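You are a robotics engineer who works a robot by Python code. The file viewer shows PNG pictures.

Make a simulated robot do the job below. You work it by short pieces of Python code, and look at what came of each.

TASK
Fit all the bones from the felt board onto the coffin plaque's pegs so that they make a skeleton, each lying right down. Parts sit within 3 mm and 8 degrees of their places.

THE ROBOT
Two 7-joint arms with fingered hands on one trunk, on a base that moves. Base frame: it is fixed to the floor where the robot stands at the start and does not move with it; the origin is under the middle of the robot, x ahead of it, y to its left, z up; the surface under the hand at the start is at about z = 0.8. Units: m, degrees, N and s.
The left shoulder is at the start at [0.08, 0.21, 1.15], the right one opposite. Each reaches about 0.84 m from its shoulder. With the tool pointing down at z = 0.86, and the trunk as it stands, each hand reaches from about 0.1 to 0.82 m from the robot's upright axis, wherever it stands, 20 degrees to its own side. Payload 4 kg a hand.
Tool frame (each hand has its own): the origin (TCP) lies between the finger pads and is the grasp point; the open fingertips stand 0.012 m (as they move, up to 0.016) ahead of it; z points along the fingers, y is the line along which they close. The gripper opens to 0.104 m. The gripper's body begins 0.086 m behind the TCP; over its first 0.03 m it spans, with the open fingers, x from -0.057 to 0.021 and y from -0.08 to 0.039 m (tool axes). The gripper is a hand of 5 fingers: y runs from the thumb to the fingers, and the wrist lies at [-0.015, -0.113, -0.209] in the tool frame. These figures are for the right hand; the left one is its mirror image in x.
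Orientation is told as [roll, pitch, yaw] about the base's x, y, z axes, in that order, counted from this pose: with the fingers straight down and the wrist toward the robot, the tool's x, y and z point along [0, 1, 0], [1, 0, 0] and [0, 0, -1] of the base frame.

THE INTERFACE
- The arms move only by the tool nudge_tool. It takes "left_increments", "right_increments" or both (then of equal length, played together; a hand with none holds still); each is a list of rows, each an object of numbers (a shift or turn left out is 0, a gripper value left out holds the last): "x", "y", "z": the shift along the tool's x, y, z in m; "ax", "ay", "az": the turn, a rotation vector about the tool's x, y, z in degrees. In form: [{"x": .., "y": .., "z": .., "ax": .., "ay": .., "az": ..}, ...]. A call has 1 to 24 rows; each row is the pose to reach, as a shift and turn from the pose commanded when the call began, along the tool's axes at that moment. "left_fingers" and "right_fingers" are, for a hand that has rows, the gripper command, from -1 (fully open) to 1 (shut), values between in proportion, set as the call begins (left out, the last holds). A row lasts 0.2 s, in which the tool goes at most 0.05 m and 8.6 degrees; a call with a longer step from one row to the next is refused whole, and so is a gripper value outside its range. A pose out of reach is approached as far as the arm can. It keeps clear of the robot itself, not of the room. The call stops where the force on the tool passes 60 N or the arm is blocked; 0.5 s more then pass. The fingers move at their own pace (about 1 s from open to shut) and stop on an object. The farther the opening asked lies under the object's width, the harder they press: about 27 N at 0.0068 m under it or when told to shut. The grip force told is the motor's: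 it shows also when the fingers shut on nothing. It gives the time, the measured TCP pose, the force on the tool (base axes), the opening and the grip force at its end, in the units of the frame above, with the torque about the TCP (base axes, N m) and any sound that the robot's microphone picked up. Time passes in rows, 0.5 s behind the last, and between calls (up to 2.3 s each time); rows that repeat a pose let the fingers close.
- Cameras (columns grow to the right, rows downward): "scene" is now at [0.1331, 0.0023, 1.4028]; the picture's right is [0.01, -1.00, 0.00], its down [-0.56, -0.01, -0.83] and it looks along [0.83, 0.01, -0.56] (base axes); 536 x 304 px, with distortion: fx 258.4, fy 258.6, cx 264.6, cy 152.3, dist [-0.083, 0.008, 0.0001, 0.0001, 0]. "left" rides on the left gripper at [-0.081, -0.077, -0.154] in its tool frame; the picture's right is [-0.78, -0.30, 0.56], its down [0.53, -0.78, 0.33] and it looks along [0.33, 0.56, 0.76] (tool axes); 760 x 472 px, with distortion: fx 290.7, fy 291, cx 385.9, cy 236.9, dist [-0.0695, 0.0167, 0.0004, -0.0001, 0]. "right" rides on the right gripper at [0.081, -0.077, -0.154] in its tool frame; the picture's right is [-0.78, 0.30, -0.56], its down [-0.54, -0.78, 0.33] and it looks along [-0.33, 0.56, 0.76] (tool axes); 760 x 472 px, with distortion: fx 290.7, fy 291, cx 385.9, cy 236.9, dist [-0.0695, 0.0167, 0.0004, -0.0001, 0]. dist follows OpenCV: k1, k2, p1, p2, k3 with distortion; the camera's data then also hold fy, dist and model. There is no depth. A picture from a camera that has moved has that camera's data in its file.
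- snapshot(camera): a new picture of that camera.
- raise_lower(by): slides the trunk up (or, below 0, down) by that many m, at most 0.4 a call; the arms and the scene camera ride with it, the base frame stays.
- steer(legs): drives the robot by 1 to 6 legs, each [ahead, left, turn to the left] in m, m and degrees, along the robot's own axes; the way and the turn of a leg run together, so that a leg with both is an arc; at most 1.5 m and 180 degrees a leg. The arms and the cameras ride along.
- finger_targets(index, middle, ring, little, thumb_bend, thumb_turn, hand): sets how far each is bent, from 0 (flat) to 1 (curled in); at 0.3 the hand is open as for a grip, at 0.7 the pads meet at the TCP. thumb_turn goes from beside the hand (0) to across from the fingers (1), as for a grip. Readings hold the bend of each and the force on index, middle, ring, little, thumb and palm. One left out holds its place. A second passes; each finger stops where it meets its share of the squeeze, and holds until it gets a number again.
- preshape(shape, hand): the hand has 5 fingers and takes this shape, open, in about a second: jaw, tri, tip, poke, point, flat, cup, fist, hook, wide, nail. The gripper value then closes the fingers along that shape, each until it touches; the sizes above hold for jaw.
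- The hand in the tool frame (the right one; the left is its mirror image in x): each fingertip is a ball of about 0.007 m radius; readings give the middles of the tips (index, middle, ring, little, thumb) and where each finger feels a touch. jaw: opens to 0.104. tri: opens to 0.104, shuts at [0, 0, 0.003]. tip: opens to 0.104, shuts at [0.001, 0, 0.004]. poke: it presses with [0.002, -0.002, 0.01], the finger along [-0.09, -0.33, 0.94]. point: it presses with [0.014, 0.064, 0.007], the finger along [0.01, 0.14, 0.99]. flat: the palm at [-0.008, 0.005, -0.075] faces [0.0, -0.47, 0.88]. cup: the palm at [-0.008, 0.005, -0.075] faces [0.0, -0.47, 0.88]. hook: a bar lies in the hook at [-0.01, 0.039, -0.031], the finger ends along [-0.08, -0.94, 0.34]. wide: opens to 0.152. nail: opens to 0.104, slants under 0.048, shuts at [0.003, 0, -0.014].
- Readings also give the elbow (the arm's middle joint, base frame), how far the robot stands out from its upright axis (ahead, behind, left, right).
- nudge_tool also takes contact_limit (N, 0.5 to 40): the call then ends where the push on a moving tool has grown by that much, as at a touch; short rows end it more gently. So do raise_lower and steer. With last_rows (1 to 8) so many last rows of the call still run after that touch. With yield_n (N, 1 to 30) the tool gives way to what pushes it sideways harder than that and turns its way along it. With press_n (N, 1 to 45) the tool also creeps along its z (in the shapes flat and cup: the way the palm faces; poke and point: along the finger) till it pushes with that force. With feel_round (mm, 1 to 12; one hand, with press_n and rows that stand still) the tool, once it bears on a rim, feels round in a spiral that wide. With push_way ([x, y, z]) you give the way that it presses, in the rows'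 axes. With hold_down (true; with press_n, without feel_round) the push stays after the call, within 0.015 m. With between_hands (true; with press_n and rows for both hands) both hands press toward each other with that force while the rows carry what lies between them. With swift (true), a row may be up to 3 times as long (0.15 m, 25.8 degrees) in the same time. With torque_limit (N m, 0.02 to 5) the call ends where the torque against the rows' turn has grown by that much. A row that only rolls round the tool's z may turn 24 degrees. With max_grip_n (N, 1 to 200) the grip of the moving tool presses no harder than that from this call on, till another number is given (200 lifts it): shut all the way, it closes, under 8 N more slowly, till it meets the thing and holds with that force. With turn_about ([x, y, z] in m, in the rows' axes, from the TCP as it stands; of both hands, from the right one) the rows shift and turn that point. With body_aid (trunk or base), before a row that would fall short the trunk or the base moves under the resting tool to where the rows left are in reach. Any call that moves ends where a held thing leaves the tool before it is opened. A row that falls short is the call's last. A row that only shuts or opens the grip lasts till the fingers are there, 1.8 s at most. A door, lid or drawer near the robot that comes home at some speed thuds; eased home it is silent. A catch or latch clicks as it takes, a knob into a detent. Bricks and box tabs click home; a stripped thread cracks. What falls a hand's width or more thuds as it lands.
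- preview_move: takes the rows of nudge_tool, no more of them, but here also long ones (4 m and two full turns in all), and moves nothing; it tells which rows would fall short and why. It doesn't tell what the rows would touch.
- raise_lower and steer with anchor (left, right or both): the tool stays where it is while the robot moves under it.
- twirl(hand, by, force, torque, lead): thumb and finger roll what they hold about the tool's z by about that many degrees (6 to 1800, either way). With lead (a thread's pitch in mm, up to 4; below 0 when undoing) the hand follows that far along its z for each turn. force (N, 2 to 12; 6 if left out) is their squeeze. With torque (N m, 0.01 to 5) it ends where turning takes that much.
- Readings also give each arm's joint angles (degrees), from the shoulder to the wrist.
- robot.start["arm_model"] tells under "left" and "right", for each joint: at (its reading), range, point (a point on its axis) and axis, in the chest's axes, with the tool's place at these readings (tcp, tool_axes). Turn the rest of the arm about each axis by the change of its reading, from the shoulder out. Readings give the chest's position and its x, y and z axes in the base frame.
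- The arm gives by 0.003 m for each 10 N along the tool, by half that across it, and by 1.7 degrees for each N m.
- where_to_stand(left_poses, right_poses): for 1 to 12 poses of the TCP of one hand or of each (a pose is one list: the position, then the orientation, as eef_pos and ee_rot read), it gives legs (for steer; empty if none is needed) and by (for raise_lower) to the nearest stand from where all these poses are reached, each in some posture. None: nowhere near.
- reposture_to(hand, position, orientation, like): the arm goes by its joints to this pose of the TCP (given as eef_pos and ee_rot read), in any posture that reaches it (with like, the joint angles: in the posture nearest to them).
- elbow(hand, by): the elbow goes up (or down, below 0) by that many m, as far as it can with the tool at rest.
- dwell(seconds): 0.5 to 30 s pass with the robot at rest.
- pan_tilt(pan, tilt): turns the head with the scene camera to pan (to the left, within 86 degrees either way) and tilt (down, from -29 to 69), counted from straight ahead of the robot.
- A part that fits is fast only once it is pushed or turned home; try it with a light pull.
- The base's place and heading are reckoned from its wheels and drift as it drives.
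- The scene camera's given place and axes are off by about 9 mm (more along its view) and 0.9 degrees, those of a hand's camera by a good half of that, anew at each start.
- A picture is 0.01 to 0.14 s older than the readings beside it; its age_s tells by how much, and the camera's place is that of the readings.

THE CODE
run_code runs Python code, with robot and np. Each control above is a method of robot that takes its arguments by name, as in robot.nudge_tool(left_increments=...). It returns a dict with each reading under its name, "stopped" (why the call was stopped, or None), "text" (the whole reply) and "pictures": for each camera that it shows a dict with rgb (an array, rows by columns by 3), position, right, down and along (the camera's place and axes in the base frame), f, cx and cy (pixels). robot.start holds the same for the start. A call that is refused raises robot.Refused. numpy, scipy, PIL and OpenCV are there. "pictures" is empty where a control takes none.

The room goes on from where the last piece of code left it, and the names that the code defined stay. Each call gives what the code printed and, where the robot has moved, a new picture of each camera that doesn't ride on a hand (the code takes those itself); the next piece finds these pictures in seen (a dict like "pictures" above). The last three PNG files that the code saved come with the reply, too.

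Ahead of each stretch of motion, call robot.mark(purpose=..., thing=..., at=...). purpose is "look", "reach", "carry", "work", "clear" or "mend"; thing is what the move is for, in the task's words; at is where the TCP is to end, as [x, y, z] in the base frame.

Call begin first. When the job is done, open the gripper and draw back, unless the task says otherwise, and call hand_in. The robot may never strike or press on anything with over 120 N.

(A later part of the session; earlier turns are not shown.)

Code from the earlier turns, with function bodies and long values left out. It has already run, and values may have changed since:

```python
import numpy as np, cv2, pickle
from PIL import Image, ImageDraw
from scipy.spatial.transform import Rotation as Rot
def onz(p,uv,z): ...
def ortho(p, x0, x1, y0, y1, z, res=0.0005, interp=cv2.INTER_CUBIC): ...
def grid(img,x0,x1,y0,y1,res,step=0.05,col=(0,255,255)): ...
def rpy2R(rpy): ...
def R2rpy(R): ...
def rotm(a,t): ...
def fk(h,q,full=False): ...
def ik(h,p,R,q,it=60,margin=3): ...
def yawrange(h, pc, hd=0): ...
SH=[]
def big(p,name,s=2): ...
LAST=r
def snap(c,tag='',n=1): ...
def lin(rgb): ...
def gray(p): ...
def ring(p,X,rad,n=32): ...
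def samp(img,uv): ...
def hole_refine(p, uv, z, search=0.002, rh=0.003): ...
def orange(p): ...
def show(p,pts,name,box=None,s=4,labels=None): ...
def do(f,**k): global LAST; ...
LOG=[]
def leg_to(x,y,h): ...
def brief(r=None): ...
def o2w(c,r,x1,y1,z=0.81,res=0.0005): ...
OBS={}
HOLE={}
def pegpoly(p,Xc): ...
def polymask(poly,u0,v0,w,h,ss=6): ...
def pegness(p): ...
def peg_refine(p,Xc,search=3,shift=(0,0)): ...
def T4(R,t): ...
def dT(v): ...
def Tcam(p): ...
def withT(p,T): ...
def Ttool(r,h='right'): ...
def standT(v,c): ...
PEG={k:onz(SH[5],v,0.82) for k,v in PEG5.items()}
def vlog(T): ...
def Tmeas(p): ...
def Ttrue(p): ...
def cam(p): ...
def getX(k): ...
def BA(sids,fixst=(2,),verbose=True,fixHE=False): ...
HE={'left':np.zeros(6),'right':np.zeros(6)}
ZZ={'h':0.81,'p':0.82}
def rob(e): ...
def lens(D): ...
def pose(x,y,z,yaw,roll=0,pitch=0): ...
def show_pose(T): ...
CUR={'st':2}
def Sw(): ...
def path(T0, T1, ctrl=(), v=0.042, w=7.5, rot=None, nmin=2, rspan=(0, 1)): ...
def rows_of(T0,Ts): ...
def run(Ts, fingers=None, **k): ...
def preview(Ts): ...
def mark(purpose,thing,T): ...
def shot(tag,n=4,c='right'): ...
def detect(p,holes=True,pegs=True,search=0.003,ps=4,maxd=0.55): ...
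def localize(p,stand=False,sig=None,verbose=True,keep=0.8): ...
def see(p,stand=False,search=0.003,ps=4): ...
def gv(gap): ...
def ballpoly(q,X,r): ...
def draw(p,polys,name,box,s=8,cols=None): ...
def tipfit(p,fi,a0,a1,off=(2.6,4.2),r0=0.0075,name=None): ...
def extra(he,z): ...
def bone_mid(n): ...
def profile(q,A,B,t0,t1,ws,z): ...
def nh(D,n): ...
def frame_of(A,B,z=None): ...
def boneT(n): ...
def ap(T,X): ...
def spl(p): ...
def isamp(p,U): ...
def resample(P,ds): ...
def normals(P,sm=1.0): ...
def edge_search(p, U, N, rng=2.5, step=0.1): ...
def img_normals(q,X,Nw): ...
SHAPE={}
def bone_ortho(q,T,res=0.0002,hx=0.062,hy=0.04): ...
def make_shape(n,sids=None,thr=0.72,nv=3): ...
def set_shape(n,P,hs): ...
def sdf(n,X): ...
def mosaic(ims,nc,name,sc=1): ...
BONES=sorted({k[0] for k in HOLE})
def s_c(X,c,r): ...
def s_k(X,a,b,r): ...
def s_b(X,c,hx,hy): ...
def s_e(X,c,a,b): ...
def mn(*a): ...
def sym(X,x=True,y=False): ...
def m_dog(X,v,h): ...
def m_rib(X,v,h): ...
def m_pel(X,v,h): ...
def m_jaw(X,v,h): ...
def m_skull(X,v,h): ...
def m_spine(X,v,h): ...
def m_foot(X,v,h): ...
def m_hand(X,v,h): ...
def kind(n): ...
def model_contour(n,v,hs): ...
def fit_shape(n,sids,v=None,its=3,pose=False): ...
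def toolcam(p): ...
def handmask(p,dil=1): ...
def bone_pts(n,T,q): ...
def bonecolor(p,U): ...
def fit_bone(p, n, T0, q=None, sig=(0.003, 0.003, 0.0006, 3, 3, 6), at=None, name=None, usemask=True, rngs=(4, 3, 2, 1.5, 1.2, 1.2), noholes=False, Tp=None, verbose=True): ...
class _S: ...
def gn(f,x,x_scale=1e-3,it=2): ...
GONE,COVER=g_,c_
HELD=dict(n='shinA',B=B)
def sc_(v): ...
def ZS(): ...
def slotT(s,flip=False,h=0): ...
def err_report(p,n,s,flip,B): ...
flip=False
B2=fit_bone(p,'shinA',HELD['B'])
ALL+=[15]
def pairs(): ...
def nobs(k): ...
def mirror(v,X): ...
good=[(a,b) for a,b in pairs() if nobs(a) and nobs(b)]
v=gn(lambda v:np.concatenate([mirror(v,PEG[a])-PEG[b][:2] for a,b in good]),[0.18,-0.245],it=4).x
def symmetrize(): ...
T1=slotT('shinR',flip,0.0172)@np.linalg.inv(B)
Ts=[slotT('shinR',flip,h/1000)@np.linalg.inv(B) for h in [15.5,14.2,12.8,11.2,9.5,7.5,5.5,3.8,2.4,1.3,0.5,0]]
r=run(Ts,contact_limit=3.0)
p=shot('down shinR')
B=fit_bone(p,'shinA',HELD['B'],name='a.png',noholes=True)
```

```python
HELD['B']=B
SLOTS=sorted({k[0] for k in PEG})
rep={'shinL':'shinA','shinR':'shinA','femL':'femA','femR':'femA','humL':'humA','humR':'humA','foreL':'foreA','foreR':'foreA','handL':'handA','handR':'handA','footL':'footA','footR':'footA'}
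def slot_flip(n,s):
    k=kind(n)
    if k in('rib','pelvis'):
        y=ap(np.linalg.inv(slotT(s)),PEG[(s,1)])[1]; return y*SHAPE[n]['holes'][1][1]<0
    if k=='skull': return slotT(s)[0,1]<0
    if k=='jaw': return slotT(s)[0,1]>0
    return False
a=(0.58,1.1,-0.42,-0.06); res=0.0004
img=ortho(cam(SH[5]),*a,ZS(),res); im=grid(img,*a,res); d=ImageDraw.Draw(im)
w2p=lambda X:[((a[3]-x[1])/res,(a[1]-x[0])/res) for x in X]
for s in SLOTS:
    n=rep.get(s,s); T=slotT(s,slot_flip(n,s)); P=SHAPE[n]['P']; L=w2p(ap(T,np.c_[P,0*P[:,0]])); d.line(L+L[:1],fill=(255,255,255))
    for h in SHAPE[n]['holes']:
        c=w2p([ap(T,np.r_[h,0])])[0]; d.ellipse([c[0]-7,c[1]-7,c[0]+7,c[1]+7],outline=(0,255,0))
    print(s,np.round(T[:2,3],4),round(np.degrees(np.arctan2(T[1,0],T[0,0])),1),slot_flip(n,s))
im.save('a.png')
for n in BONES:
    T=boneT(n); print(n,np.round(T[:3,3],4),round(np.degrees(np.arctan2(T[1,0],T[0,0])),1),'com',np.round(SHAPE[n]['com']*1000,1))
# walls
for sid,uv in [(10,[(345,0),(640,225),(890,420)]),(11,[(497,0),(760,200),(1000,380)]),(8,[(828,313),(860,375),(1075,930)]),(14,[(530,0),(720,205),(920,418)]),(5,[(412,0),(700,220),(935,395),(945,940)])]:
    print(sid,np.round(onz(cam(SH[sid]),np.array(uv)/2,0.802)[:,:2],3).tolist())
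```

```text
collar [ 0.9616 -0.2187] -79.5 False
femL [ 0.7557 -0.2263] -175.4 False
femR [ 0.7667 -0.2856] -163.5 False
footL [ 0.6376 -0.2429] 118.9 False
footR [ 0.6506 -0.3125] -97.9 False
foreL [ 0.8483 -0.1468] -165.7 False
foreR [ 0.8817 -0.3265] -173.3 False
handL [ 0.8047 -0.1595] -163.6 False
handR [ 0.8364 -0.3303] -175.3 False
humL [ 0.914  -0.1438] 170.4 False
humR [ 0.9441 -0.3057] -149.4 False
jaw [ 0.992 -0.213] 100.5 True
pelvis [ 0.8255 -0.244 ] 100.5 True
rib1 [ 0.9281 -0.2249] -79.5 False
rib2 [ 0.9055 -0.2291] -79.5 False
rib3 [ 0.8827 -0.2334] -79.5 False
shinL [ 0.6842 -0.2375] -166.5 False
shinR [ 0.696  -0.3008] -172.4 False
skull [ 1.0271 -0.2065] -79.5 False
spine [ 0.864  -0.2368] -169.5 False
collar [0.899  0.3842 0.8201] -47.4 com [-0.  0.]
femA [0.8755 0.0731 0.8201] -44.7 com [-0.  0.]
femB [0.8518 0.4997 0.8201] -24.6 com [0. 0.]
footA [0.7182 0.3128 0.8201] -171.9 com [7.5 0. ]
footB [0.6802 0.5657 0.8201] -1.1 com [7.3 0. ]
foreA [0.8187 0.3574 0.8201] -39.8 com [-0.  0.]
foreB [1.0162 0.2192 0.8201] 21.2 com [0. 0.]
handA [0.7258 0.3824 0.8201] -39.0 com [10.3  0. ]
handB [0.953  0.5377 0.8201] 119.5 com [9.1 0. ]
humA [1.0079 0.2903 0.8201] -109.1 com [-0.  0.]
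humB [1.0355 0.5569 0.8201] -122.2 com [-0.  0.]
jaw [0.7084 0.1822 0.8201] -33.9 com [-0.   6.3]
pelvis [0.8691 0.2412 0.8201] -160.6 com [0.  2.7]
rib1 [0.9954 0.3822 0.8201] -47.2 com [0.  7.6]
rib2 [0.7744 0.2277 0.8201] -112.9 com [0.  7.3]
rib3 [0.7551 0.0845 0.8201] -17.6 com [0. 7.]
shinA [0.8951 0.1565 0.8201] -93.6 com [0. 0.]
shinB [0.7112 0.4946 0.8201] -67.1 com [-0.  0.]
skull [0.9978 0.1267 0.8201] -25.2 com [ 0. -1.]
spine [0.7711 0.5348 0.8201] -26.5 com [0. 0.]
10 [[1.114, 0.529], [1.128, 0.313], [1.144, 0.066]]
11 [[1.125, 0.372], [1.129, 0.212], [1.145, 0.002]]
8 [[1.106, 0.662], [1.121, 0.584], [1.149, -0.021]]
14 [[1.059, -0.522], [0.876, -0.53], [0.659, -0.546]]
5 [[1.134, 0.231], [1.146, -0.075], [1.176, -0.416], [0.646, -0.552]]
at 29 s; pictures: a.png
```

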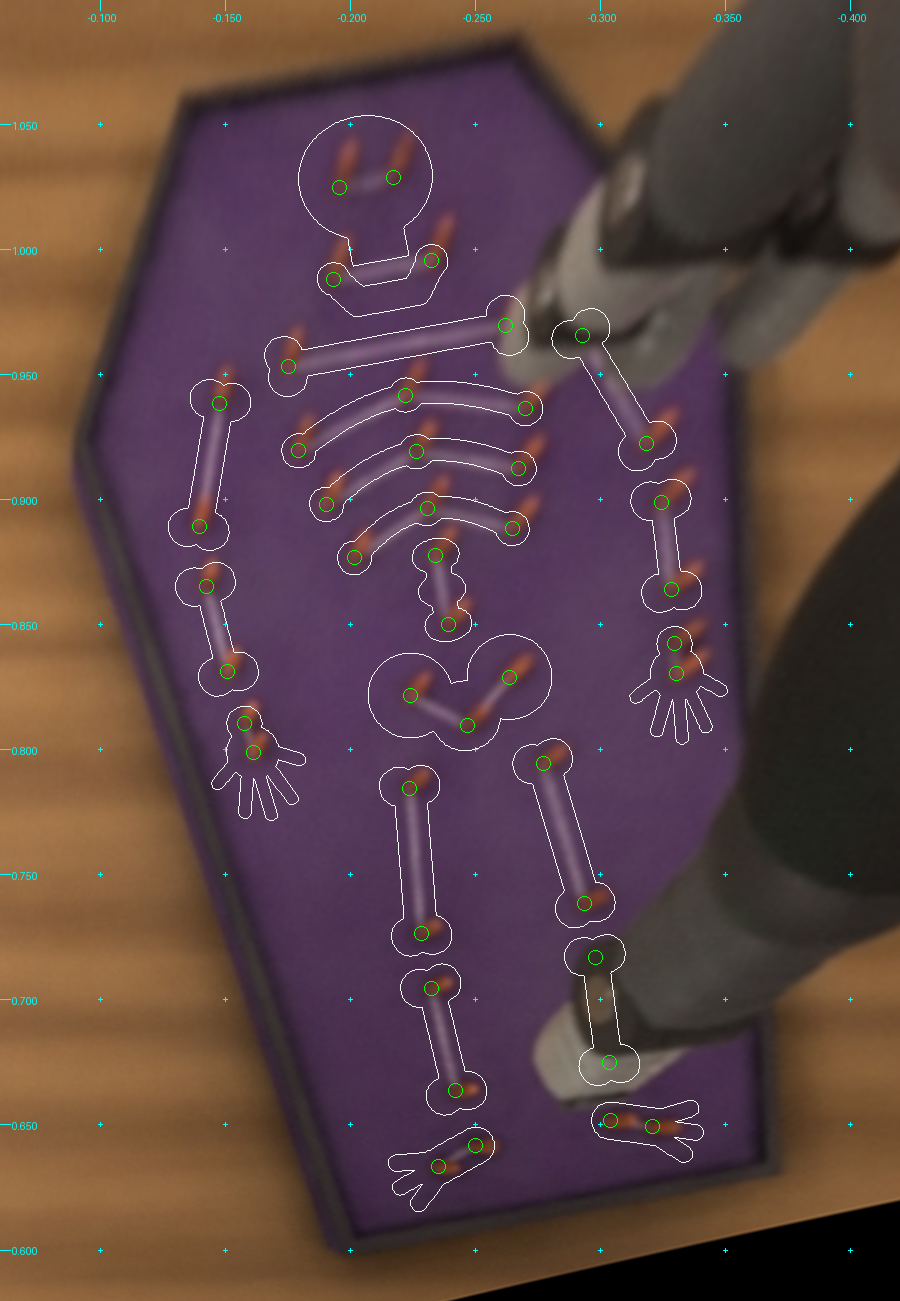

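```python
def relT(row): return dT(np.r_[[row[k] for k in 'xyz'],np.radians([row[k] for k in('ax','ay','az')])])
mv=[l for l in LOG if 'right_increments' in l[1]]
print(len(mv))
ids=[10,11,12,13,14,15,17,18]
for s in (15,17,18): see(SH[s])
Tc=Ttrue(SH[13]).copy()
for l,s in list(zip(mv,ids))[4:]:
    Tc=Tc@relT(l[1]['right_increments'][-1]); Tt=Ttrue(SH[s])
    print(s,np.round((Tt[:3,3]-Tc[:3,3])*1000,1),np.round(Rot.from_matrix(Tt[:3,:3]@Tc[:3,:3].T).as_rotvec(degrees=True),2),'chest',l[2]['chest position'],l[2]['trunk travel left (down, up)'])
Tc=Ttrue(SH[9]).copy()
for l,s in list(zip(mv,ids))[:2]:
    Tc=Tc@relT(l[1]['right_increments'][-1]); Tt=Ttrue(SH[s])
    print(s,np.round((Tt[:3,3]-Tc[:3,3])*1000,1),np.round(Rot.from_matrix(Tt[:3,:3]@Tc[:3,:3].T).as_rotvec(degrees=True),2))
```

```text
8
loc 15 18 of 18 rms 0.13 d [0.25, -0.19, 0.13, -0.03, 0.02, -0.0] T [0.6978, -0.3, 0.8511, -0.75, -2.97, -83.29]
loc 17 18 of 18 rms 0.15 d [-0.25, 0.4, 0.35, -0.02, -0.03, -0.0] T [0.6952, -0.3003, 0.8459, -0.46, -2.67, -82.22]
loc 18 18 of 18 rms 0.14 d [-0.4, 1.43, 0.41, 0.08, 0.03, -0.03] T [0.696, -0.2998, 0.8303, -0.5, -2.67, -81.74]
14 [ 0.5 -3.4 -1.3] [-0.08  0.05  0.41] chest [0.2464, 0.0843, 1.2101] [-0.585, 0.255]
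15 [ 2.6 -3.6  0.2] [-0.19 -0.06  0.46] chest [0.2463, 0.0843, 1.2101] [-0.585, 0.255]
17 [ 2.  -3.4 -0.6] [ 0.04 -0.13  0.16] chest [0.2462, 0.0843, 1.2101] [-0.585, 0.255]
18 [ 2.1 -2.8 -0.1] [ 0.21 -0.25  0.4 ] chest [0.2462, 0.0842, 1.2101] [-0.585, 0.255]
10 [-0.3 -0.1 -0. ] [ 0.03  0.2  -0.03]
11 [-1.2 -0.5 -0.6] [0.23 0.08 0.2 ]
at 29 s; pictures: none, as the robot has not moved
```

```python
lib11=r'''
PLACED={}   # slot -> (bone, pose)
NAME={'shin':'shin bone','fem':'thigh bone','hum':'upper arm bone','fore':'forearm bone','hand':'hand bone','foot':'foot bone','rib':'rib bone','collar':'collar bone','jaw':'jaw bone','skull':'skull','spine':'spine bone','pelvis':'pelvis bone'}
def nm(n): return [v for k,v in NAME.items() if n.startswith(k)][0]
def yaw_of(T): return R2rpy(T[:3,:3])[2]
def wrap(a): return (a+180)%360-180
def blend(p,gp=0.65,gr=0.5):
    T=CUR['T']; M=Ttrue(p); dp=M[:3,3]-T[:3,3]; dr=Rot.from_matrix(M[:3,:3]@T[:3,:3].T).as_rotvec()
    print('   actual-commanded',np.round(dp*1000,1).tolist(),np.round(np.degrees(dr),2).tolist())
    n=np.linalg.norm(dp); g=max(gp,1-0.0007/max(n,1e-6))
    CUR['T']=T4(Rot.from_rotvec(gr*dr).as_matrix()@T[:3,:3],T[:3,3]+g*dp)
def look(tag,stand=False,search=0.003,ps=4,n=4):
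    p=shot(tag,n); see(p,stand,search,ps); blend(p); return p
def contacts(n,c,phi):
    # ball middles (bone frame) when index (+) and thumb (-) touch
    u=np.array([np.cos(np.radians(phi)),np.sin(np.radians(phi))]); out=[]
    for sg,r in ((1,0.007),(-1,0.008)):
        t=np.arange(0.07,0,-0.0001); X=np.array(c)+sg*t[:,None]*u; k=np.argmax(sdf(n,X)<=r); Y=X[k]
        g=np.array([sdf(n,[Y+e])[0]-sdf(n,[Y-e])[0] for e in 0.0012*np.eye(2)]); out.append((t[k]-r,np.degrees(np.arctan2(u[0]*g[1]-u[1]*g[0],sg*(u@g)))))
    w=out[0][0]+out[1][0]; cc=np.array(c)+u*(out[0][0]-out[1][0])/2
    return cc,w,[round(float(o[1]),1) for o in out]
ZG=0.0010   # TCP above the bones' top at the grip
def grasp_in_bone(n,c,phi):
    cc,w,an=contacts(n,c,phi); G=pose(cc[0],cc[1],ZG,phi)
    return G@dT([-0.0007,0.0006,0,0,0,0]),w,an
RIM=np.array([(1.055,-0.137),(1.078,-0.263),(0.968,-0.353),(0.636,-0.362),(0.606,-0.202),(0.921,-0.100)])
def finger_pts(T,gap):
    X=[];R=[]
    for sg,r in ((1,0.007),(-1,0.008)):
        for l in (0,0.003,0.006,0.009,0.012):
            X.append([0.0007,sg*(gap/2+r+l*0.5)-0.0006,0.0038-l*0.87]); R.append(r+l*0.05)
    return ap(T,np.array(X)),np.array(R)
def prism_d(n,Tb,X):
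    Y=ap(np.linalg.inv(Tb),X); d=sdf(n,Y); return np.where(Y[:,2]>0,np.hypot(np.maximum(d,0),Y[:,2]),d)
def clear_plaque(T,gap,skip,placed=None):
    X,R=finger_pts(T,gap); best=(1,'')
    for k,G in PEG.items():
        if k[0]==skip: continue
        d=np.hypot(np.maximum(np.linalg.norm(X[:,:2]-G[:2],axis=1)-0.0025,0),np.maximum(X[:,2]-ZS()-0.0155,0))-R
        best=min(best,(d.min(),'peg'+str(k)))
    for s,(n,Tb) in (PLACED if placed is None else placed).items():
        if s!=skip: best=min(best,((prism_d(n,Tb,X)-R).min(),s))
    d=np.array([max(cv2.pointPolygonTest((RIM*1000).astype(np.float32),(float(x[0]*1000),float(x[1]*1000)),True),0)/1000 for x in X])
    best=min(best,((np.hypot(d,np.maximum(X[:,2]-ZS()-0.004,0))-R).min(),'rim'))
    return round(float(best[0])*1000,1),best[1]
def clear_felt(T,gap,skip):
    X,R=finger_pts(T,gap)
    return min([(round(float((prism_d(n,boneT(n),X)-R).min())*1000,1),n) for n in BONES if n not in GONE and n!=skip]+[(99,'')])
def plan(n,s,c,phi,flip=None,placed=None,rel=0.005,verbose=True):
    G,w,an=grasp_in_bone(n,c,phi); Tp=boneT(n)@G
    if flip is None: flip=slot_flip(n,s)
    Tq=slotT(s,flip)@G; cl=[(h,clear_plaque(slotT(s,flip,h/1000)@G,w+rel,s,placed)) for h in range(0,13)]
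    hmin=next((h for h,c_ in cl if c_[0]>=0.7),99)
    if verbose: print(n,'->',s,'w %.1f'%(w*1000),'contact angles',an,'pick',np.round(Tp[:2,3],3),round(yaw_of(Tp)),'place',np.round(Tq[:2,3],3),round(yaw_of(Tq)),'felt',clear_felt(Tp,w+0.015,n),'plaque',cl[0][1],'hmin',hmin,'com off',np.round(ap(np.linalg.inv(G),np.r_[SHAPE[n]['com'],0])[:2]*1000,1))
    return dict(n=n,s=s,flip=flip,G=G,w=w,Tp=Tp,Tq=Tq,hmin=hmin,rel=rel,c=c,phi=phi)
def up(T,h):
    T=T.copy(); T[2,3]+=h; return T
def release(J,rise=0.03):
    T0=CUR['T']; T1=up(T0,rise); mark('clear',nm(J['n']),T1)
    r=run([T0]+path(T0,T1,v=0.014),fingers=gv(J['w']+J['rel']+0.0006))
    COVER.add(J['s']); p=look('released '+J['s']); check(p,J['n'],J['s'],J['flip']); return p
def check(p,n,s,flip,name='a.png'):
    Tb=fit_bone(p,n,slotT(s,flip),q=cam(p),sig=(0.001,0.001,0.003,3,3,3),noholes=True,name=name,rngs=(3,2,1.5,1.2,1.2))
    PLACED[s]=(n,Tb); err_report(p,n,s,flip,np.linalg.inv(Ttrue(p))@Tb); return Tb
'''
open('lib11.py','w').write(lib11); exec(lib11)
CUR['T']=slotT('shinR',flip,0)@np.linalg.inv(fit_bone(SH[17],'shinA',HELD['B'],verbose=False)); blend(SH[18])
J=dict(n='shinA',s='shinR',flip=False,w=0.0108,rel=0.008)
p=release(J)
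```

```text
actual-commanded [0.0, 0.5, 0.4] [0.07, -0.12, 0.24]
run 5 rows; stopped None | off(mm,deg) [0.4, -0.4, -1.2, -0.1, -0.0, -0.1] | F [0.4, -0.2, 0.2] gap 0.0178 grip 0.0 q [70.9, 7.9, 18.7, 109.6, -26.7, -84.9, 33.6] elb [0.4781, -0.003, 0.9129] t 30.7
loc 19 20 of 20 rms 0.14 d [-0.7, 0.67, 0.49, 0.06, 0.05, -0.02] T [0.6961, -0.3003, 0.8606, -0.51, -2.63, -81.76]
   actual-commanded [0.2, -0.3, 0.4] [0.07, -0.05, 0.09]
fit shinA pts 219 of 222 rms 0.14 move [0.25, -0.42, 0.08, 0.09, 0.12, 0.07] sd [0.15, 0.16, 0.35, 0.34, 0.28, 0.14]
hole bottoms - pegs (dx,dy,height) [[-0.25, 0.4, 0.12], [-0.32, 0.34, 0.03]] tilt [-0.1  0.1]
at 31 s; pictures: scene, a.png
```

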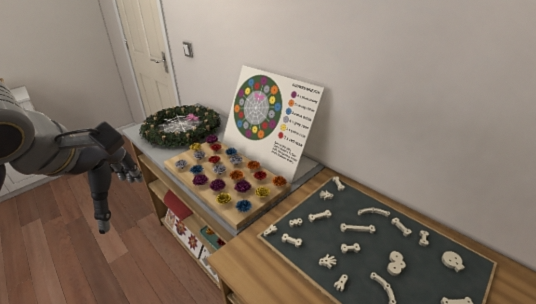

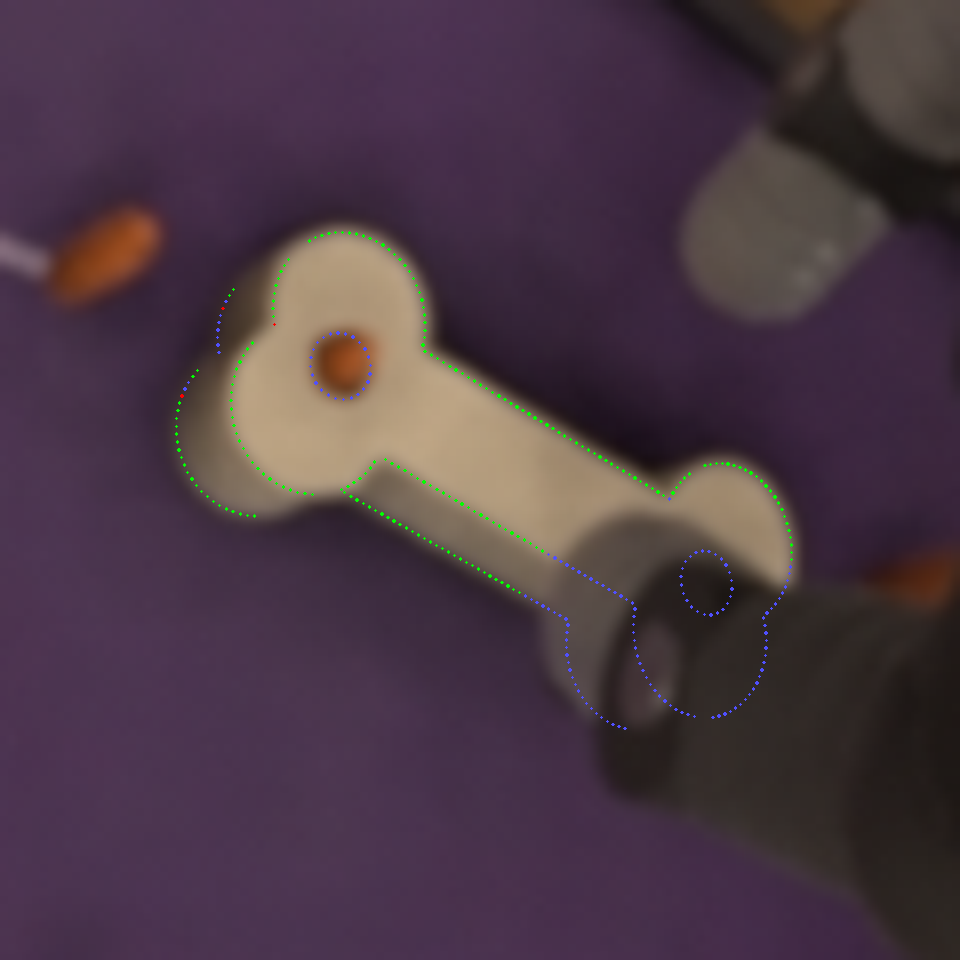

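```python
ALL+=[19]
def ribc(n,x):
    h=SHAPE[n]['holes']; L=h[-1][0]; H=h[1][1]; t=x/L
    return (x,H*(1-t*t)), 90+np.degrees(np.arctan(-2*H*x/L**2))
def dogplan(n,s,yp,yq,x=0,**k):
    a=np.degrees(np.arctan2(boneT(n)[1,0],boneT(n)[0,0])); phi=min((90,-90),key=lambda f:abs(wrap(a+f-yp)))
    flip=min((False,True),key=lambda f:abs(wrap(yaw_of(slotT(s,f)@pose(0,0,0,phi))-yq)))
    return plan(n,s,(x,0),phi,flip,**k)
pl=dict(PLACED)
def add(J): pl[J['s']]=(J['n'],slotT(J['s'],J['flip']))
add(dogplan('femA','femR',45,-74,placed=pl))
add(plan('pelvis','pelvis',(0,0),180,placed=pl))
for x in (-0.018,0.018): J=plan('rib2','rib2',*ribc('rib2',x),placed=pl)
add(J)
add(plan('rib3','rib3',(0,0),0,placed=pl))
for x in (-0.012,0.012,0.014): J=plan('collar','collar',(x,0),90,False,placed=pl)
add(J)
for phi in (0,30,45): J=plan('skull','skull',(0,0.002),phi,placed=pl)
add(J)
add(dogplan('foreA','foreR',50,-83,placed=pl))
add(dogplan('humA','humR',-19,-60,placed=pl))
for x in (0.003,0.004,0.005,0.006): J=plan('handA','handR',(x,0),90,placed=pl)
add(J)
for x in (0.004,0.007): J=plan('footA','footL',(x,0),-90,placed=pl)
add(J)
for x in (0.004,0.007,0.009): J=plan('footB','footR',(x,0),90,placed=pl)
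add(J)
add(dogplan('shinB','shinL',23,-76,placed=pl))
for x in (0,0.007,-0.007): J=dogplan('spine','spine',63,-80,x,placed=pl)
add(J)
add(dogplan('femB','femL',65,-85,placed=pl))
for x in (-0.018,0.018,0.024,0.03): J=plan('rib1','rib1',*ribc('rib1',x),placed=pl,rel=0.0035)
add(J)
add(plan('jaw','jaw',(0,0),180,placed=pl))
add(dogplan('foreB','foreL',-69,-76,placed=pl))
add(plan('handB','handL',(0.005,0),-90,placed=pl))
add(dogplan('humB','humL',-32,-100,placed=pl))
```

```text
femA -> femR w 12.8 contact angles [0.0, -0.0] pick [0.876 0.073] 45 place [ 0.766 -0.286] -74 felt (58.5, 'rib3') plaque (35.7, 'shinR') hmin 0 com off [ 0.7 -0.6]
pelvis -> pelvis w 74.4 contact angles [-0.6, -0.4] pick [0.87  0.241] 19 place [ 0.825 -0.245] -79 felt (12.3, 'rib2') plaque (22.9, "peg('handL', 0)") hmin 0 com off [-2.  -0.6]
rib2 -> rib2 w 8.9 contact angles [2.1, -3.8] pick [0.792 0.239] -5 place [ 0.914 -0.21 ] 29 felt (11.1, 'pelvis') plaque (1.0, "peg('rib3', 1)") hmin 0 com off [-15.2  -9.6]
rib2 -> rib2 w 8.9 contact angles [1.4, 0.8] pick [0.777 0.206] -41 place [ 0.92  -0.246] -8 felt (38.1, 'jaw') plaque (1.0, "peg('rib3', 1)") hmin 0 com off [16.6 -9.6]
rib3 -> rib3 w 77.6 contact angles [0.0, 0.0] pick [0.755 0.084] -18 place [ 0.882 -0.234] -79 felt (32.1, 'femA') plaque (10.4, 'rib2') hmin 0 com off [ 7.7 -0.6]
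collar -> collar w 10.8 contact angles [0.0, -0.0] pick [0.892 0.393] 43 place [ 0.96  -0.207] 11 felt (28.5, 'foreA') plaque (1.1, "peg('rib1', 1)") hmin 0 com off [-11.3  -0.6]
collar -> collar w 10.8 contact angles [0.0, -0.0] pick [0.908 0.375] 43 place [ 0.965 -0.231] 11 felt (30.8, 'rib1') plaque (1.1, "peg('rib1', 1)") hmin 0 com off [12.7 -0.6]
collar -> collar w 10.8 contact angles [0.0, -0.0] pick [0.909 0.374] 43 place [ 0.965 -0.233] 11 felt (30.4, 'rib1') plaque (2.3, "peg('jaw', 1)") hmin 0 com off [14.7 -0.6]
skull -> skull w 53.6 contact angles [0.0, 0.0] pick [0.999 0.128] -25 place [ 1.029 -0.207] -79 felt (58.3, 'foreB') plaque (29.2, 'rim') hmin 0 com off [-2.3 -0.6]
skull -> skull w 52.4 contact angles [3.7, -3.6] pick [0.999 0.128] 5 place [ 1.029 -0.207] -49 felt (71.4, 'femA') plaque (12.1, "peg('jaw', 0)") hmin 0 com off [-1.9 -2. ]
skull -> skull w 51.4 contact angles [5.8, -3.5] pick [0.999 0.128] 20 place [ 1.029 -0.207] -34 felt (61.3, 'foreB') plaque (1.6, "peg('jaw', 0)") hmin 0 com off [-1.4 -2.6]
foreA -> foreR w 8.8 contact angles [0.0, -0.0] pick [0.82  0.357] 50 place [ 0.881 -0.327] -83 felt (34.2, 'collar') plaque (8.2, 'rim') hmin 0 com off [ 0.7 -0.6]
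humA -> humR w 10.8 contact angles [0.0, -0.0] pick [1.008 0.289] -19 place [ 0.944 -0.307] -59 felt (38.1, 'foreB') plaque (6.3, "peg('rib1', 2)") hmin 0 com off [ 0.7 -0.6]
handA -> handR w 22.4 contact angles [44.9, 57.6] pick [0.729 0.38 ] 51 place [ 0.833 -0.331] -85 felt (27.2, 'footA') plaque (0.6, 'rim') hmin 1 com off [-6.6 -0.1]
handA -> handR w 25.4 contact angles [57.4, 56.3] pick [0.729 0.379] 51 place [ 0.832 -0.331] -85 felt (25.3, 'footA') plaque (-0.6, 'rim') hmin 2 com off [-5.6 -0.1]
handA -> handR w 28.7 contact angles [59.4, 56.2] pick [0.73  0.379] 51 place [ 0.831 -0.331] -85 felt (23.4, 'footA') plaque (-1.7, 'rim') hmin 3 com off [-4.6 -0.2]
handA -> handR w 31.5 contact angles [54.5, 49.3] pick [0.731 0.378] 51 place [ 0.83  -0.331] -85 felt (21.9, 'footA') plaque (-2.2, 'rim') hmin 3 com off [-3.6 -0.3]
footA -> footL w 14.8 contact angles [-0.0, 0.0] pick [0.715 0.313] 98 place [ 0.637 -0.24 ] 29 felt (16.8, 'handA') plaque (-0.9, 'rim') hmin 3 com off [ 4.2 -0.6]
footA -> footL w 14.8 contact angles [-0.0, 0.0] pick [0.712 0.312] 98 place [ 0.635 -0.237] 29 felt (18.9, 'handA') plaque (-1.6, 'rim') hmin 3 com off [ 1.2 -0.6]
footB -> footR w 14.8 contact angles [0.0, -0.0] pick [0.685 0.566] 89 place [ 0.651 -0.317] -8 felt (13.1, 'shinB') plaque (-2.2, 'shinR') hmin 9 com off [-2.6 -0.6]
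footB -> footR w 14.8 contact angles [0.0, -0.0] pick [0.688 0.566] 89 place [ 0.65 -0.32] -8 felt (11.7, 'shinB') plaque (-1.7, 'rim') hmin 3 com off [ 0.4 -0.6]
footB -> footR w 14.8 contact angles [11.4, 11.9] pick [0.69  0.566] 89 place [ 0.65  -0.322] -8 felt (10.9, 'shinB') plaque (-2.1, 'rim') hmin 4 com off [ 2.4 -0.6]
shinB -> shinL w 10.8 contact angles [0.0, -0.0] pick [0.712 0.494] 23 place [ 0.684 -0.238] -77 felt (27.2, 'spine') plaque (30.0, 'shinR') hmin 0 com off [ 0.7 -0.6]
spine -> spine w 18.8 contact angles [0.0, 0.2] pick [0.772 0.535] 64 place [ 0.863 -0.238] -79 felt (30.7, 'shinB') plaque (6.2, 'rib3') hmin 0 com off [ 0.7 -0.6]
spine -> spine w 14.8 contact angles [-3.9, -2.6] pick [0.778 0.532] 64 place [ 0.857 -0.239] -79 felt (35.2, 'shinB') plaque (7.0, 'pelvis') hmin 0 com off [ 7.7 -0.6]
spine -> spine w 14.8 contact angles [-1.7, -0.0] pick [0.766 0.538] 64 place [ 0.87  -0.236] -79 felt (30.5, 'shinB') plaque (1.5, 'rib3') hmin 0 com off [-6.3 -0.5]
femB -> femL w 12.8 contact angles [0.0, -0.0] pick [0.853 0.5  ] 65 place [ 0.755 -0.227] -85 felt (49.8, 'collar') plaque (25.5, 'femR') hmin 0 com off [ 0.7 -0.6]
rib1 -> rib1 w 8.9 contact angles [-1.8, 2.3] pick [0.993 0.403] 56 place [ 0.937 -0.206] 24 felt (37.2, 'collar') plaque (-5.5, 'rib2') hmin 11 com off [-15.8  -8.8]
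rib1 -> rib1 w 8.8 contact angles [-0.2, 3.4] pick [1.017 0.377] 29 place [ 0.944 -0.241] -3 felt (36.7, 'humA') plaque (-5.5, 'rib2') hmin 11 com off [17.2 -8.9]
rib1 -> rib1 w 8.8 contact angles [-1.7, 0.6] pick [1.02  0.371] 25 place [ 0.943 -0.247] -7 felt (31.7, 'humA') plaque (-5.5, 'rib2') hmin 11 com off [ 22.7 -10.2]
rib1 -> rib1 w 8.8 contact angles [1.6, -1.4] pick [1.022 0.365] 21 place [ 0.942 -0.254] -11 felt (26.8, 'humA') plaque (-5.6, 'rib2') hmin 11 com off [ 28.3 -11.8]
jaw -> jaw w 52.8 contact angles [0.0, -0.0] pick [0.708 0.183] 146 place [ 0.991 -0.214] -79 felt (21.6, 'rib2') plaque (11.1, 'collar') hmin 0 com off [-5.6 -0.6]
foreB -> foreL w 8.8 contact angles [-0.0, 0.0] pick [1.016 0.218] -69 place [ 0.848 -0.148] -76 felt (6.7, 'humA') plaque (0.6, 'rim') hmin 1 com off [ 0.7 -0.6]
handB -> handL w 26.3 contact angles [-52.6, -53.8] pick [0.951 0.542] 29 place [ 0.8  -0.16] 106 felt (29.4, 'humB') plaque (-2.3, 'rim') hmin 3 com off [ 4.8 -0.3]
humB -> humL w 10.8 contact angles [0.0, -0.0] pick [1.036 0.556] -32 place [ 0.913 -0.144] -100 felt (45.8, 'handB') plaque (5.6, 'rib1') hmin 0 com off [ 0.7 -0.6]
at 31 s; pictures: none, as the robot has not moved
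```

```python
lib12=r'''
WALLX=lambda y:1.138-0.055*y
WALLY=lambda x:-0.578+0.055*x
def roomclear(T):
    pts=ap(T,np.array([[0.081,-0.077,-0.154],[-0.015,-0.113,-0.209],[-0.015,-0.07,-0.15],[-0.015,0.02,-0.08],[0,0.05,-0.02],[-0.04,0.0,-0.06]])); rr=np.array([0.03,0.06,0.045,0.04,0.02,0.025])
    return float(min((WALLX(pts[:,1])-pts[:,0]-rr).min(),(pts[:,1]-WALLY(pts[:,0])-rr).min()))
def travel_path(T0,T1,h0=0.05,h1=0.05,rot=None,via=None,zt=0.895):
    a,b=T0[:3,3],T1[:3,3]; za=max(a[2]+h0,zt); zb=max(b[2]+h1,zt)
    c=[[a[0],a[1],za]]*(2 if a[2]<0.84 else 1)+([] if via is None else list(via))+[[b[0],b[1],zb]]
    if rot is None: rot=wrap(yaw_of(T1)-yaw_of(T0))
    return path(T0,T1,ctrl=c,rot=rot,rspan=(0.07 if a[2]<0.84 else 0,0.97),v=0.046,w=8.3)
def run_long(Ts,fingers=None,**k):
    rc=min(roomclear(T) for T in Ts); assert rc>0.012,rc
    if len(Ts)>24:
        h=len(Ts)//2; r=run_long(Ts[:h],fingers,**k); assert not r['stopped']; return run_long(Ts[h:],None,**k)
    t=preview(Ts); assert t.startswith('every row is in reach'),t
    return run(Ts,fingers,**k)
def tipz(gap): return np.interp(gap,[0.005,0.027,0.05,0.075,0.102],TIPZ)
TIPZ=[0.0035,0.0039,0.0039,0.0032,0.0018]
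def refit_on_felt(p,n):
    Tb=fit_bone(p,n,boneT(n),q=cam(p),sig=(0.002,0.002,0.00003,0.03,0.03,3),rngs=(2.5,1.5,1.2,1.2),name='a.png')
    for i,h in enumerate(SHAPE[n]['holes']): HOLE[(n,i)]=np.r_[ap(Tb,np.r_[h,0])[:2],HOLE[(n,i)][2]]
def reach(J,rot=None,via=None,extra=0.015,hov=0.028):
    T1=up(boneT(J['n'])@J['G'],hov); mark('reach',nm(J['n']),boneT(J['n'])@J['G']); J['open']=J['w']+extra
    r=run_long(travel_path(CUR['T'],T1,0.03,0.03,rot,via),gv(J['open']+0.0005)); print(r['right_fingertips'][0],r['right_fingertips'][4])
    p=look('over '+J['n'],search=0.004); refit_on_felt(p,J['n']); return p
def grip(J,force=10):
    n=J['n']; dz=max(tipz(J['w']),tipz(J['open']))-0.0039; Tg=up(boneT(n)@J['G'],dz); mark('reach',nm(n),Tg)
    r=run(path(CUR['T'],Tg,v=0.011)); GONE.add(n); p=look('beside '+n)
    e=(np.linalg.inv(Tg)@Ttrue(p))[:3,3]
    if abs(e[0])>0.002 or abs(e[1])>0.002 or e[2]<-0.0011 or e[2]>0.0015 or r['right_ft_force'][2]>3:
        CUR['T']=Ttrue(p); r=run([Tg]); p=look('beside '+n)
    r=run([CUR['T']]*3,fingers=1,max_grip_n=force); print(r['right_finger forces'],r['right_fingertips'][0],r['right_fingertips'][4],r.get('right_touch'))
    p=look('gripped '+n); B0=np.linalg.inv(Ttrue(p))@boneT(n); J['B0']=B0
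    J['B']=fit_bone(p,n,B0,name='a.png',at=np.r_[J['G'][:2,3],-0.003]); return p
def inhand(J,p,name='a.png',noholes=False):
    J['B']=fit_bone(p,J['n'],J['B'],name=name,at=np.r_[J['G'][:2,3],-0.003],noholes=noholes); return err_report(p,J['n'],J['s'],J['flip'],J['B'])
def target(J,h): return slotT(J['s'],J['flip'],h/1000)@np.linalg.inv(J['B'])
def carry(J,rot=None,via=None,h=24):
    T1=target(J,h); mark('carry',nm(J['n']),target(J,0))
    r=run_long(travel_path(CUR['T'],T1,0.06,0.04,rot,via)); assert r['right_finger forces'][0]>2
    p=look('hover '+J['s'],ps=6); return inhand(J,p)
def align(J,h=17.5):
    mark('carry',nm(J['n']),target(J,0)); r=run(path(CUR['T'],target(J,h),v=0.005))
    p=look('tips '+J['s']); return inhand(J,p)
def insert(J,hend=0,h0=16,lim=3.0):
    mark('work',nm(J['n']),target(J,hend))
    hs=[h for h in [15.8,14.4,12.9,11.2,9.3,7.2,5.1,3.2,1.7] if hend+0.7<h<h0]+[hend+0.5,hend]
    r=run([target(J,h) for h in hs],contact_limit=lim); print(r['right_finger forces'])
    COVER.add(J['s']); p=look('down '+J['s']); return inhand(J,p,noholes=True)
'''
open('lib12.py','w').write(lib12); exec(lib12)
J=dogplan('femA','femR',45,-74)
p=reach(J); big(p,'right.png')
```

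```text
femA -> femR w 12.8 contact angles [0.0, -0.0] pick [0.876 0.073] 45 place [ 0.766 -0.286] -74 felt (58.5, 'rib3') plaque (35.7, 'shinR') hmin 0 com off [ 0.7 -0.6]
run 18 rows; stopped None | off(mm,deg) [0.9, -0.1, 2.5, 0.4, -0.2, -0.2] | F [-0.3, 0.3, 0.2] gap 0.0254 grip 0.1 q [53.0, 20.0, -3.5, 93.1, 27.3, -86.4, -42.7] elb [0.5376, -0.0098, 0.9212] t 34.5
[0.0006, 0.0215, 0.0041] [0.0001, -0.0221, 0.003]
loc 20 18 of 18 rms 0.20 d [0.37, -0.39, 0.58, 0.04, -0.07, 0.03] T [0.8752, 0.0742, 0.846, -0.2, 0.47, 45.44]
   actual-commanded [-1.2, 1.2, -3.1] [-0.48, 0.19, 0.13]
fit femA pts 304 of 308 rms 0.17 move [0.07, -0.18, 0.01, 0.0, -0.01, -0.09] sd [0.04, 0.02, 0.03, 0.03, 0.03, 0.06]
at 35 s; pictures: scene, a.png, right.png
```

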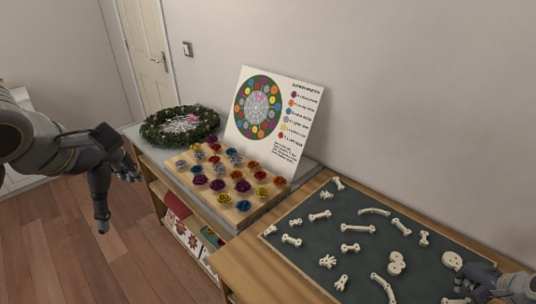

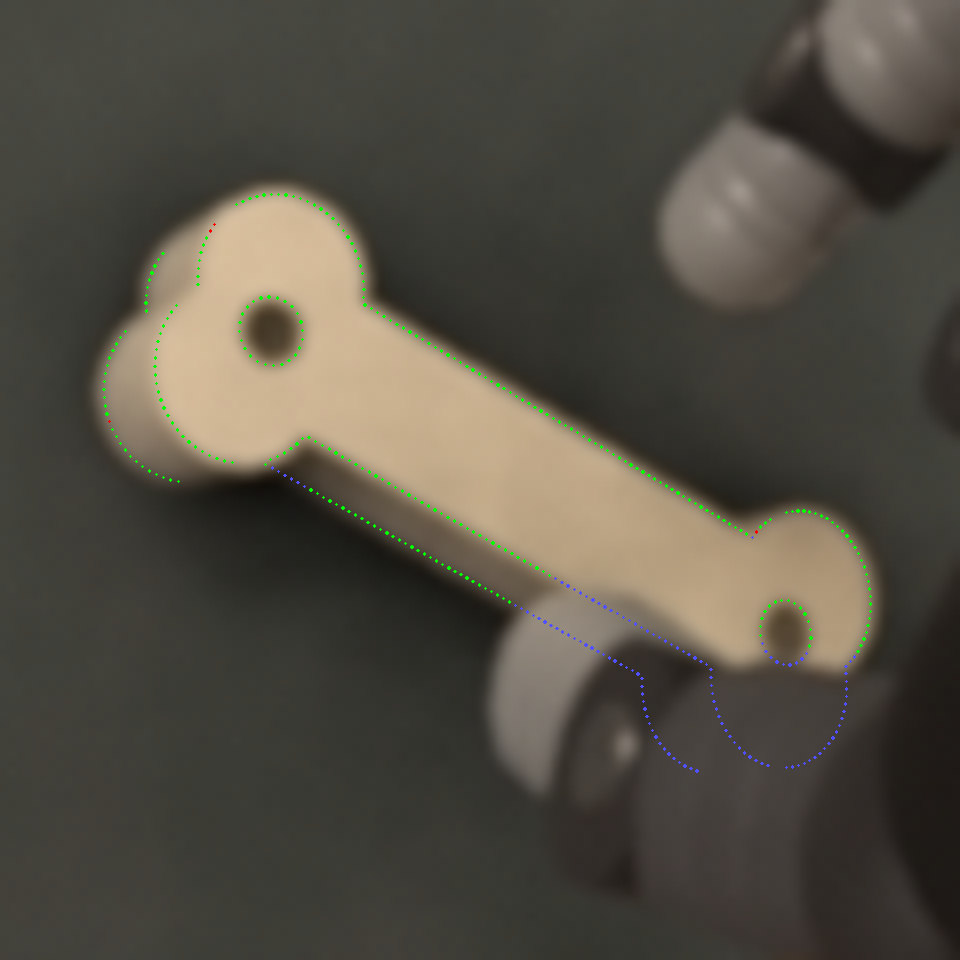

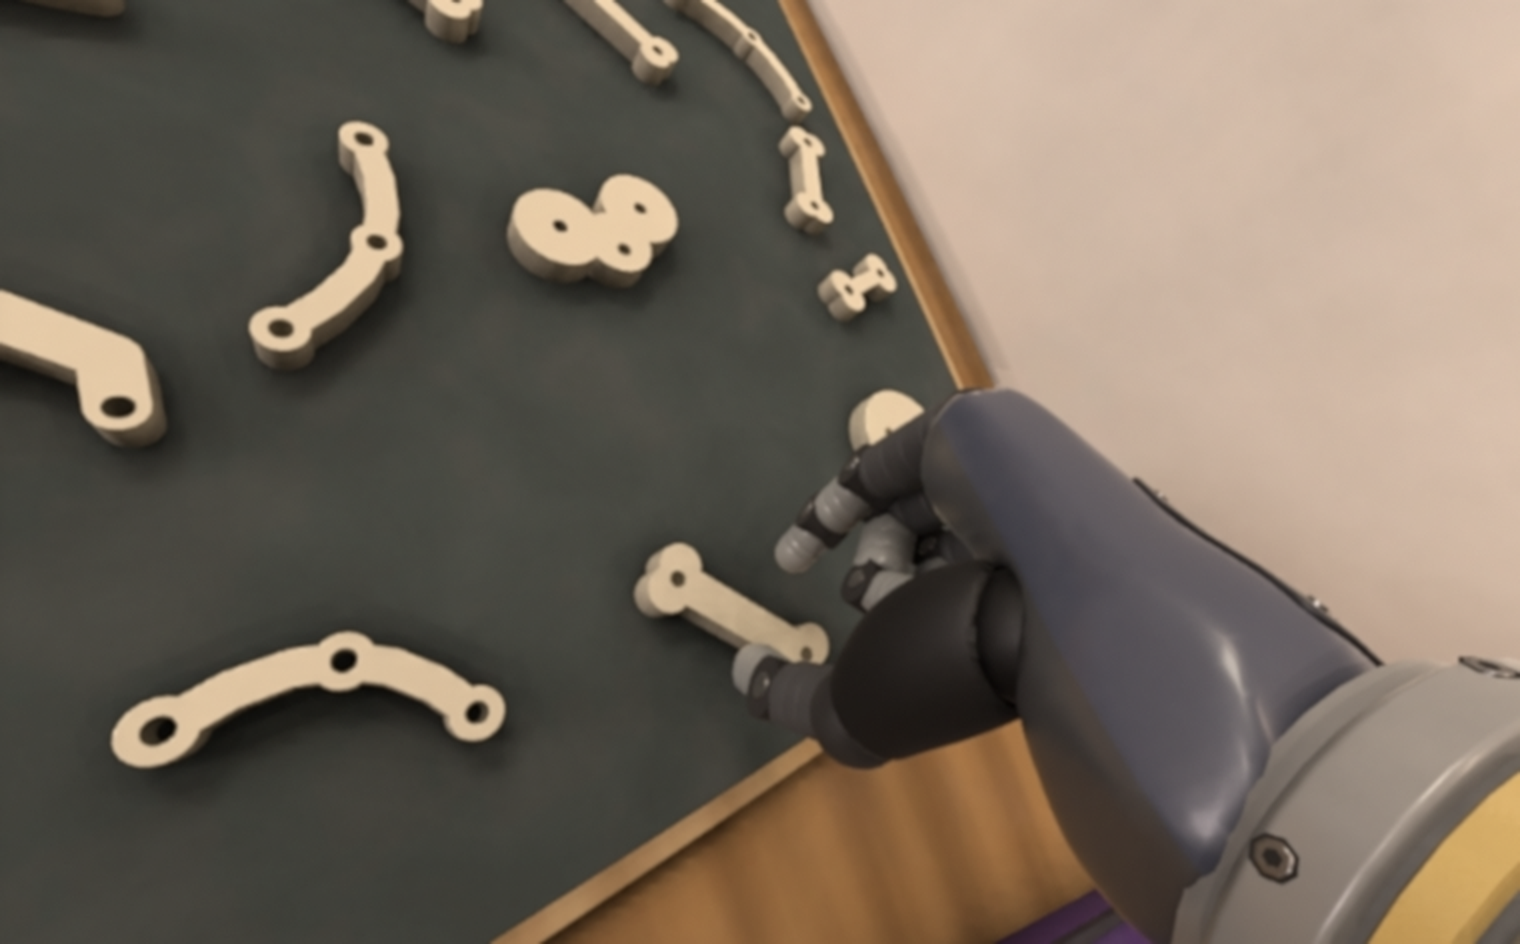

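```python
mv=[l for l in LOG if 'right_increments' in l[1]]; ids=[10,11,12,13,14,15,17,18,19,20]; assert len(mv)==len(ids)
ALL+=[20]; C_,idx=BA(ALL,verbose=False); symmetrize(); print(ZZ,np.round(HE['right']*np.r_[[1000]*3,[57.3]*3],2))
ch=[]; Tc=np.eye(4)
for l,s in list(zip(mv,ids))[3:]:
    if s==13: Tc=np.eye(4)
    else: Tc=Tc@relT(l[1]['right_increments'][-1])
    ch.append((s,Tc.copy()))
def devs(x):
    C0=Ttrue(SH[13])@dT(x); return np.array([np.r_[Ttrue(SH[s])[:3,3]-(C0@T)[:3,3],Rot.from_matrix(Ttrue(SH[s])[:3,:3]@(C0@T)[:3,:3].T).as_rotvec()] for s,T in ch])
x=gn(lambda x:(devs(x)/np.r_[[0.0007]*3,[0.003]*3]).ravel(),np.zeros(6),it=3).x
print(np.round(devs(x)*np.r_[[1000]*3,[57.3]*3],2))
CUR['C']=Ttrue(SH[13])@dT(x)@ch[-1][1]; print(show_pose(CUR['C']),show_pose(Ttrue(SH[20])),show_pose(CUR['T']))
```

```text
{'h': np.float64(0.8203742909603281), 'p': np.float64(0.8260492465404059)} [-2.17 -5.89 -1.02  0.35 -0.62 -0.25]
[[ 0.82  1.55  0.28  0.02  0.08 -0.37]
 [-1.09 -0.6  -0.88 -0.08  0.15  0.04]
 [ 0.73 -0.59  0.72 -0.16  0.02  0.09]
 [-0.1  -0.62 -0.31  0.07 -0.03 -0.21]
 [-0.01 -0.02  0.23  0.23 -0.16  0.03]
 [ 0.3  -0.44  0.72  0.25 -0.15  0.  ]
 [-0.65  0.73 -0.75 -0.24  0.07  0.09]]
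[0.876, 0.0736, 0.8468, -0.08, 0.25, 45.35] [0.8754, 0.0744, 0.8461, -0.2, 0.47, 45.44] [0.8754, 0.074, 0.8466, -0.1, 0.24, 45.37]
at 35 s; pictures: none, as the robot has not moved
```

```python
lib13=r'''
def cmd_of(Ts):
    C,T=CUR['C'],CUR['T']; dp=C[:3,3]-T[:3,3]; dr=Rot.from_matrix(C[:3,:3]@T[:3,:3].T).as_rotvec(); out=[]; s=0; prev=T
    for X in Ts:
        s+=np.linalg.norm(X[:3,3]-prev[:3,3]); prev=X; f=np.exp(-s/0.08)
        out.append(T4(Rot.from_rotvec(f*dr).as_matrix()@X[:3,:3],X[:3,3]+f*dp))
    return out
def preview(Ts): return robot.preview_move(right_increments=rows_of(CUR['C'],cmd_of(Ts)))['text'].split('\nright fingertips')[0]
def run(Ts,fingers=None,**k):
    assert len(Ts)<=24,len(Ts)
    Cs=cmd_of(Ts); a=dict(right_increments=rows_of(CUR['C'],Cs),**k)
    if fingers is not None: a['right_fingers']=float(fingers)
    r=do(robot.nudge_tool,**a)
    M=Sw()@Ttool(r); e=vlog(np.linalg.inv(Ts[-1])@M)
    if not r['stopped'] and np.linalg.norm(e[:3])<0.007 and np.linalg.norm(e[3:])<0.03: CUR['T']=Ts[-1].copy(); CUR['C']=Cs[-1]
    else:
        i=int(np.argmin([np.linalg.norm(X[:3,3]-M[:3,3]) for X in Ts])); CUR['T']=M; CUR['C']=T4(Cs[i][:3,:3],M[:3,3]); CUR['lost']=True
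    print('run',len(Ts),'rows; stopped',r['stopped'],'| off',np.round(np.r_[e[:3]*1000,np.degrees(e[3:])],1).tolist(),'| F',r['right_ft_force'],'gap',r['right_finger_gap'],'grip',r['right_grasp_force'],'q',np.round(r['right_joint angles']).astype(int).tolist(),'elb',np.round(r['right_elbow'],2).tolist(),'t',r['clock'],[k_+': '+str(v) for k_,v in r.items() if 'sound' in k_ or 'heard' in k_] or '')
    return r
def blend(p,gp=0.7,gr=0.6):
    T=CUR['T']; M=Ttrue(p); dp=M[:3,3]-T[:3,3]; dr=Rot.from_matrix(M[:3,:3]@T[:3,:3].T).as_rotvec(); C=CUR['C']
    dc=M[:3,3]-C[:3,3]; drc=Rot.from_matrix(M[:3,:3]@C[:3,:3].T).as_rotvec()
    print('   actual-aimed',np.round(dp*1000,1).tolist(),np.round(np.degrees(dr),2).tolist(),' actual-commanded',np.round(dc*1000,1).tolist(),np.round(np.degrees(drc),2).tolist())
    g=max(gp,1-0.0007/max(np.linalg.norm(dp),1e-6))
    CUR['T']=T4(Rot.from_rotvec(gr*dr).as_matrix()@T[:3,:3],T[:3,3]+g*dp)
    if CUR.pop('lost',False): CUR['T']=M.copy(); CUR['C']=T4(C[:3,:3],M[:3,3])
    else: CUR['C']=T4(Rot.from_rotvec(0.04*drc).as_matrix()@C[:3,:3],C[:3,3]+0.1*dc)
'''
open('lib13.py','w').write(lib13); exec(lib13)
print([k for k in LAST if not k.startswith('left') and not k.startswith('right')])
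refit_on_felt(SH[20],'femA')
p=grip(J)
```

```text
['stopped', 'text', 'clock', 'trunk travel left (down, up)', 'robot x, y, heading', 'stands out', 'chest position', 'chest axes', 'head pan, tilt', 'pictures']
fit femA pts 305 of 308 rms 0.17 move [0.06, -0.14, 0.01, 0.0, -0.01, -0.12] sd [0.04, 0.02, 0.03, 0.03, 0.03, 0.06]
run 4 rows; stopped None | off [-1.3, 0.7, -0.8, -0.1, -0.1, 0.2] | F [0.1, 0.4, -0.4] gap 0.0254 grip 0.0 q [53, 18, -3, 90, 28, -82, -45] elb [0.53, -0.01, 0.92] t 35.6 
loc 21 15 of 15 rms 0.11 d [-0.41, -1.09, -0.22, 0.05, -0.01, 0.19] T [0.877, 0.0729, 0.8218, -0.12, -0.03, 44.86]
   actual-aimed [0.6, -0.1, 0.4] [-0.07, -0.1, -0.39]  actual-commanded [0.2, 0.1, 0.2] [-0.07, -0.12, -0.38]
run 3 rows; stopped None | off [-0.9, 0.4, -0.5, -0.1, -0.0, -0.1] | F [0.2, -0.1, -0.3] gap 0.0072 grip 9.9 q [53, 18, -3, 90, 28, -82, -45] elb [0.53, -0.01, 0.92] t 37.5 
[10.6, 0.0, 0.0, 0.0, 10.7, 0.1] [0.001, 0.0089, 0.0037] [-0.0003, -0.0135, 0.0035] [[0.001, 0.0059, 0.0041], None, None, None, [0.0, -0.0082, 0.0028]]
loc 22 15 of 15 rms 0.12 d [-0.45, -1.1, -0.07, 0.04, -0.01, 0.2] T [0.8769, 0.0729, 0.8217, -0.13, -0.03, 44.86]
   actual-aimed [0.1, -0.1, -0.0] [-0.03, -0.05, -0.16]  actual-commanded [0.1, 0.1, 0.1] [-0.07, -0.13, -0.36]
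fit femA pts 210 of 224 rms 0.18 move [0.02, -0.22, 0.82, -1.49, 0.04, 3.76] sd [0.13, 0.15, 0.31, 0.4, 0.29, 0.12]
at 38 s; pictures: scene, a.png
```

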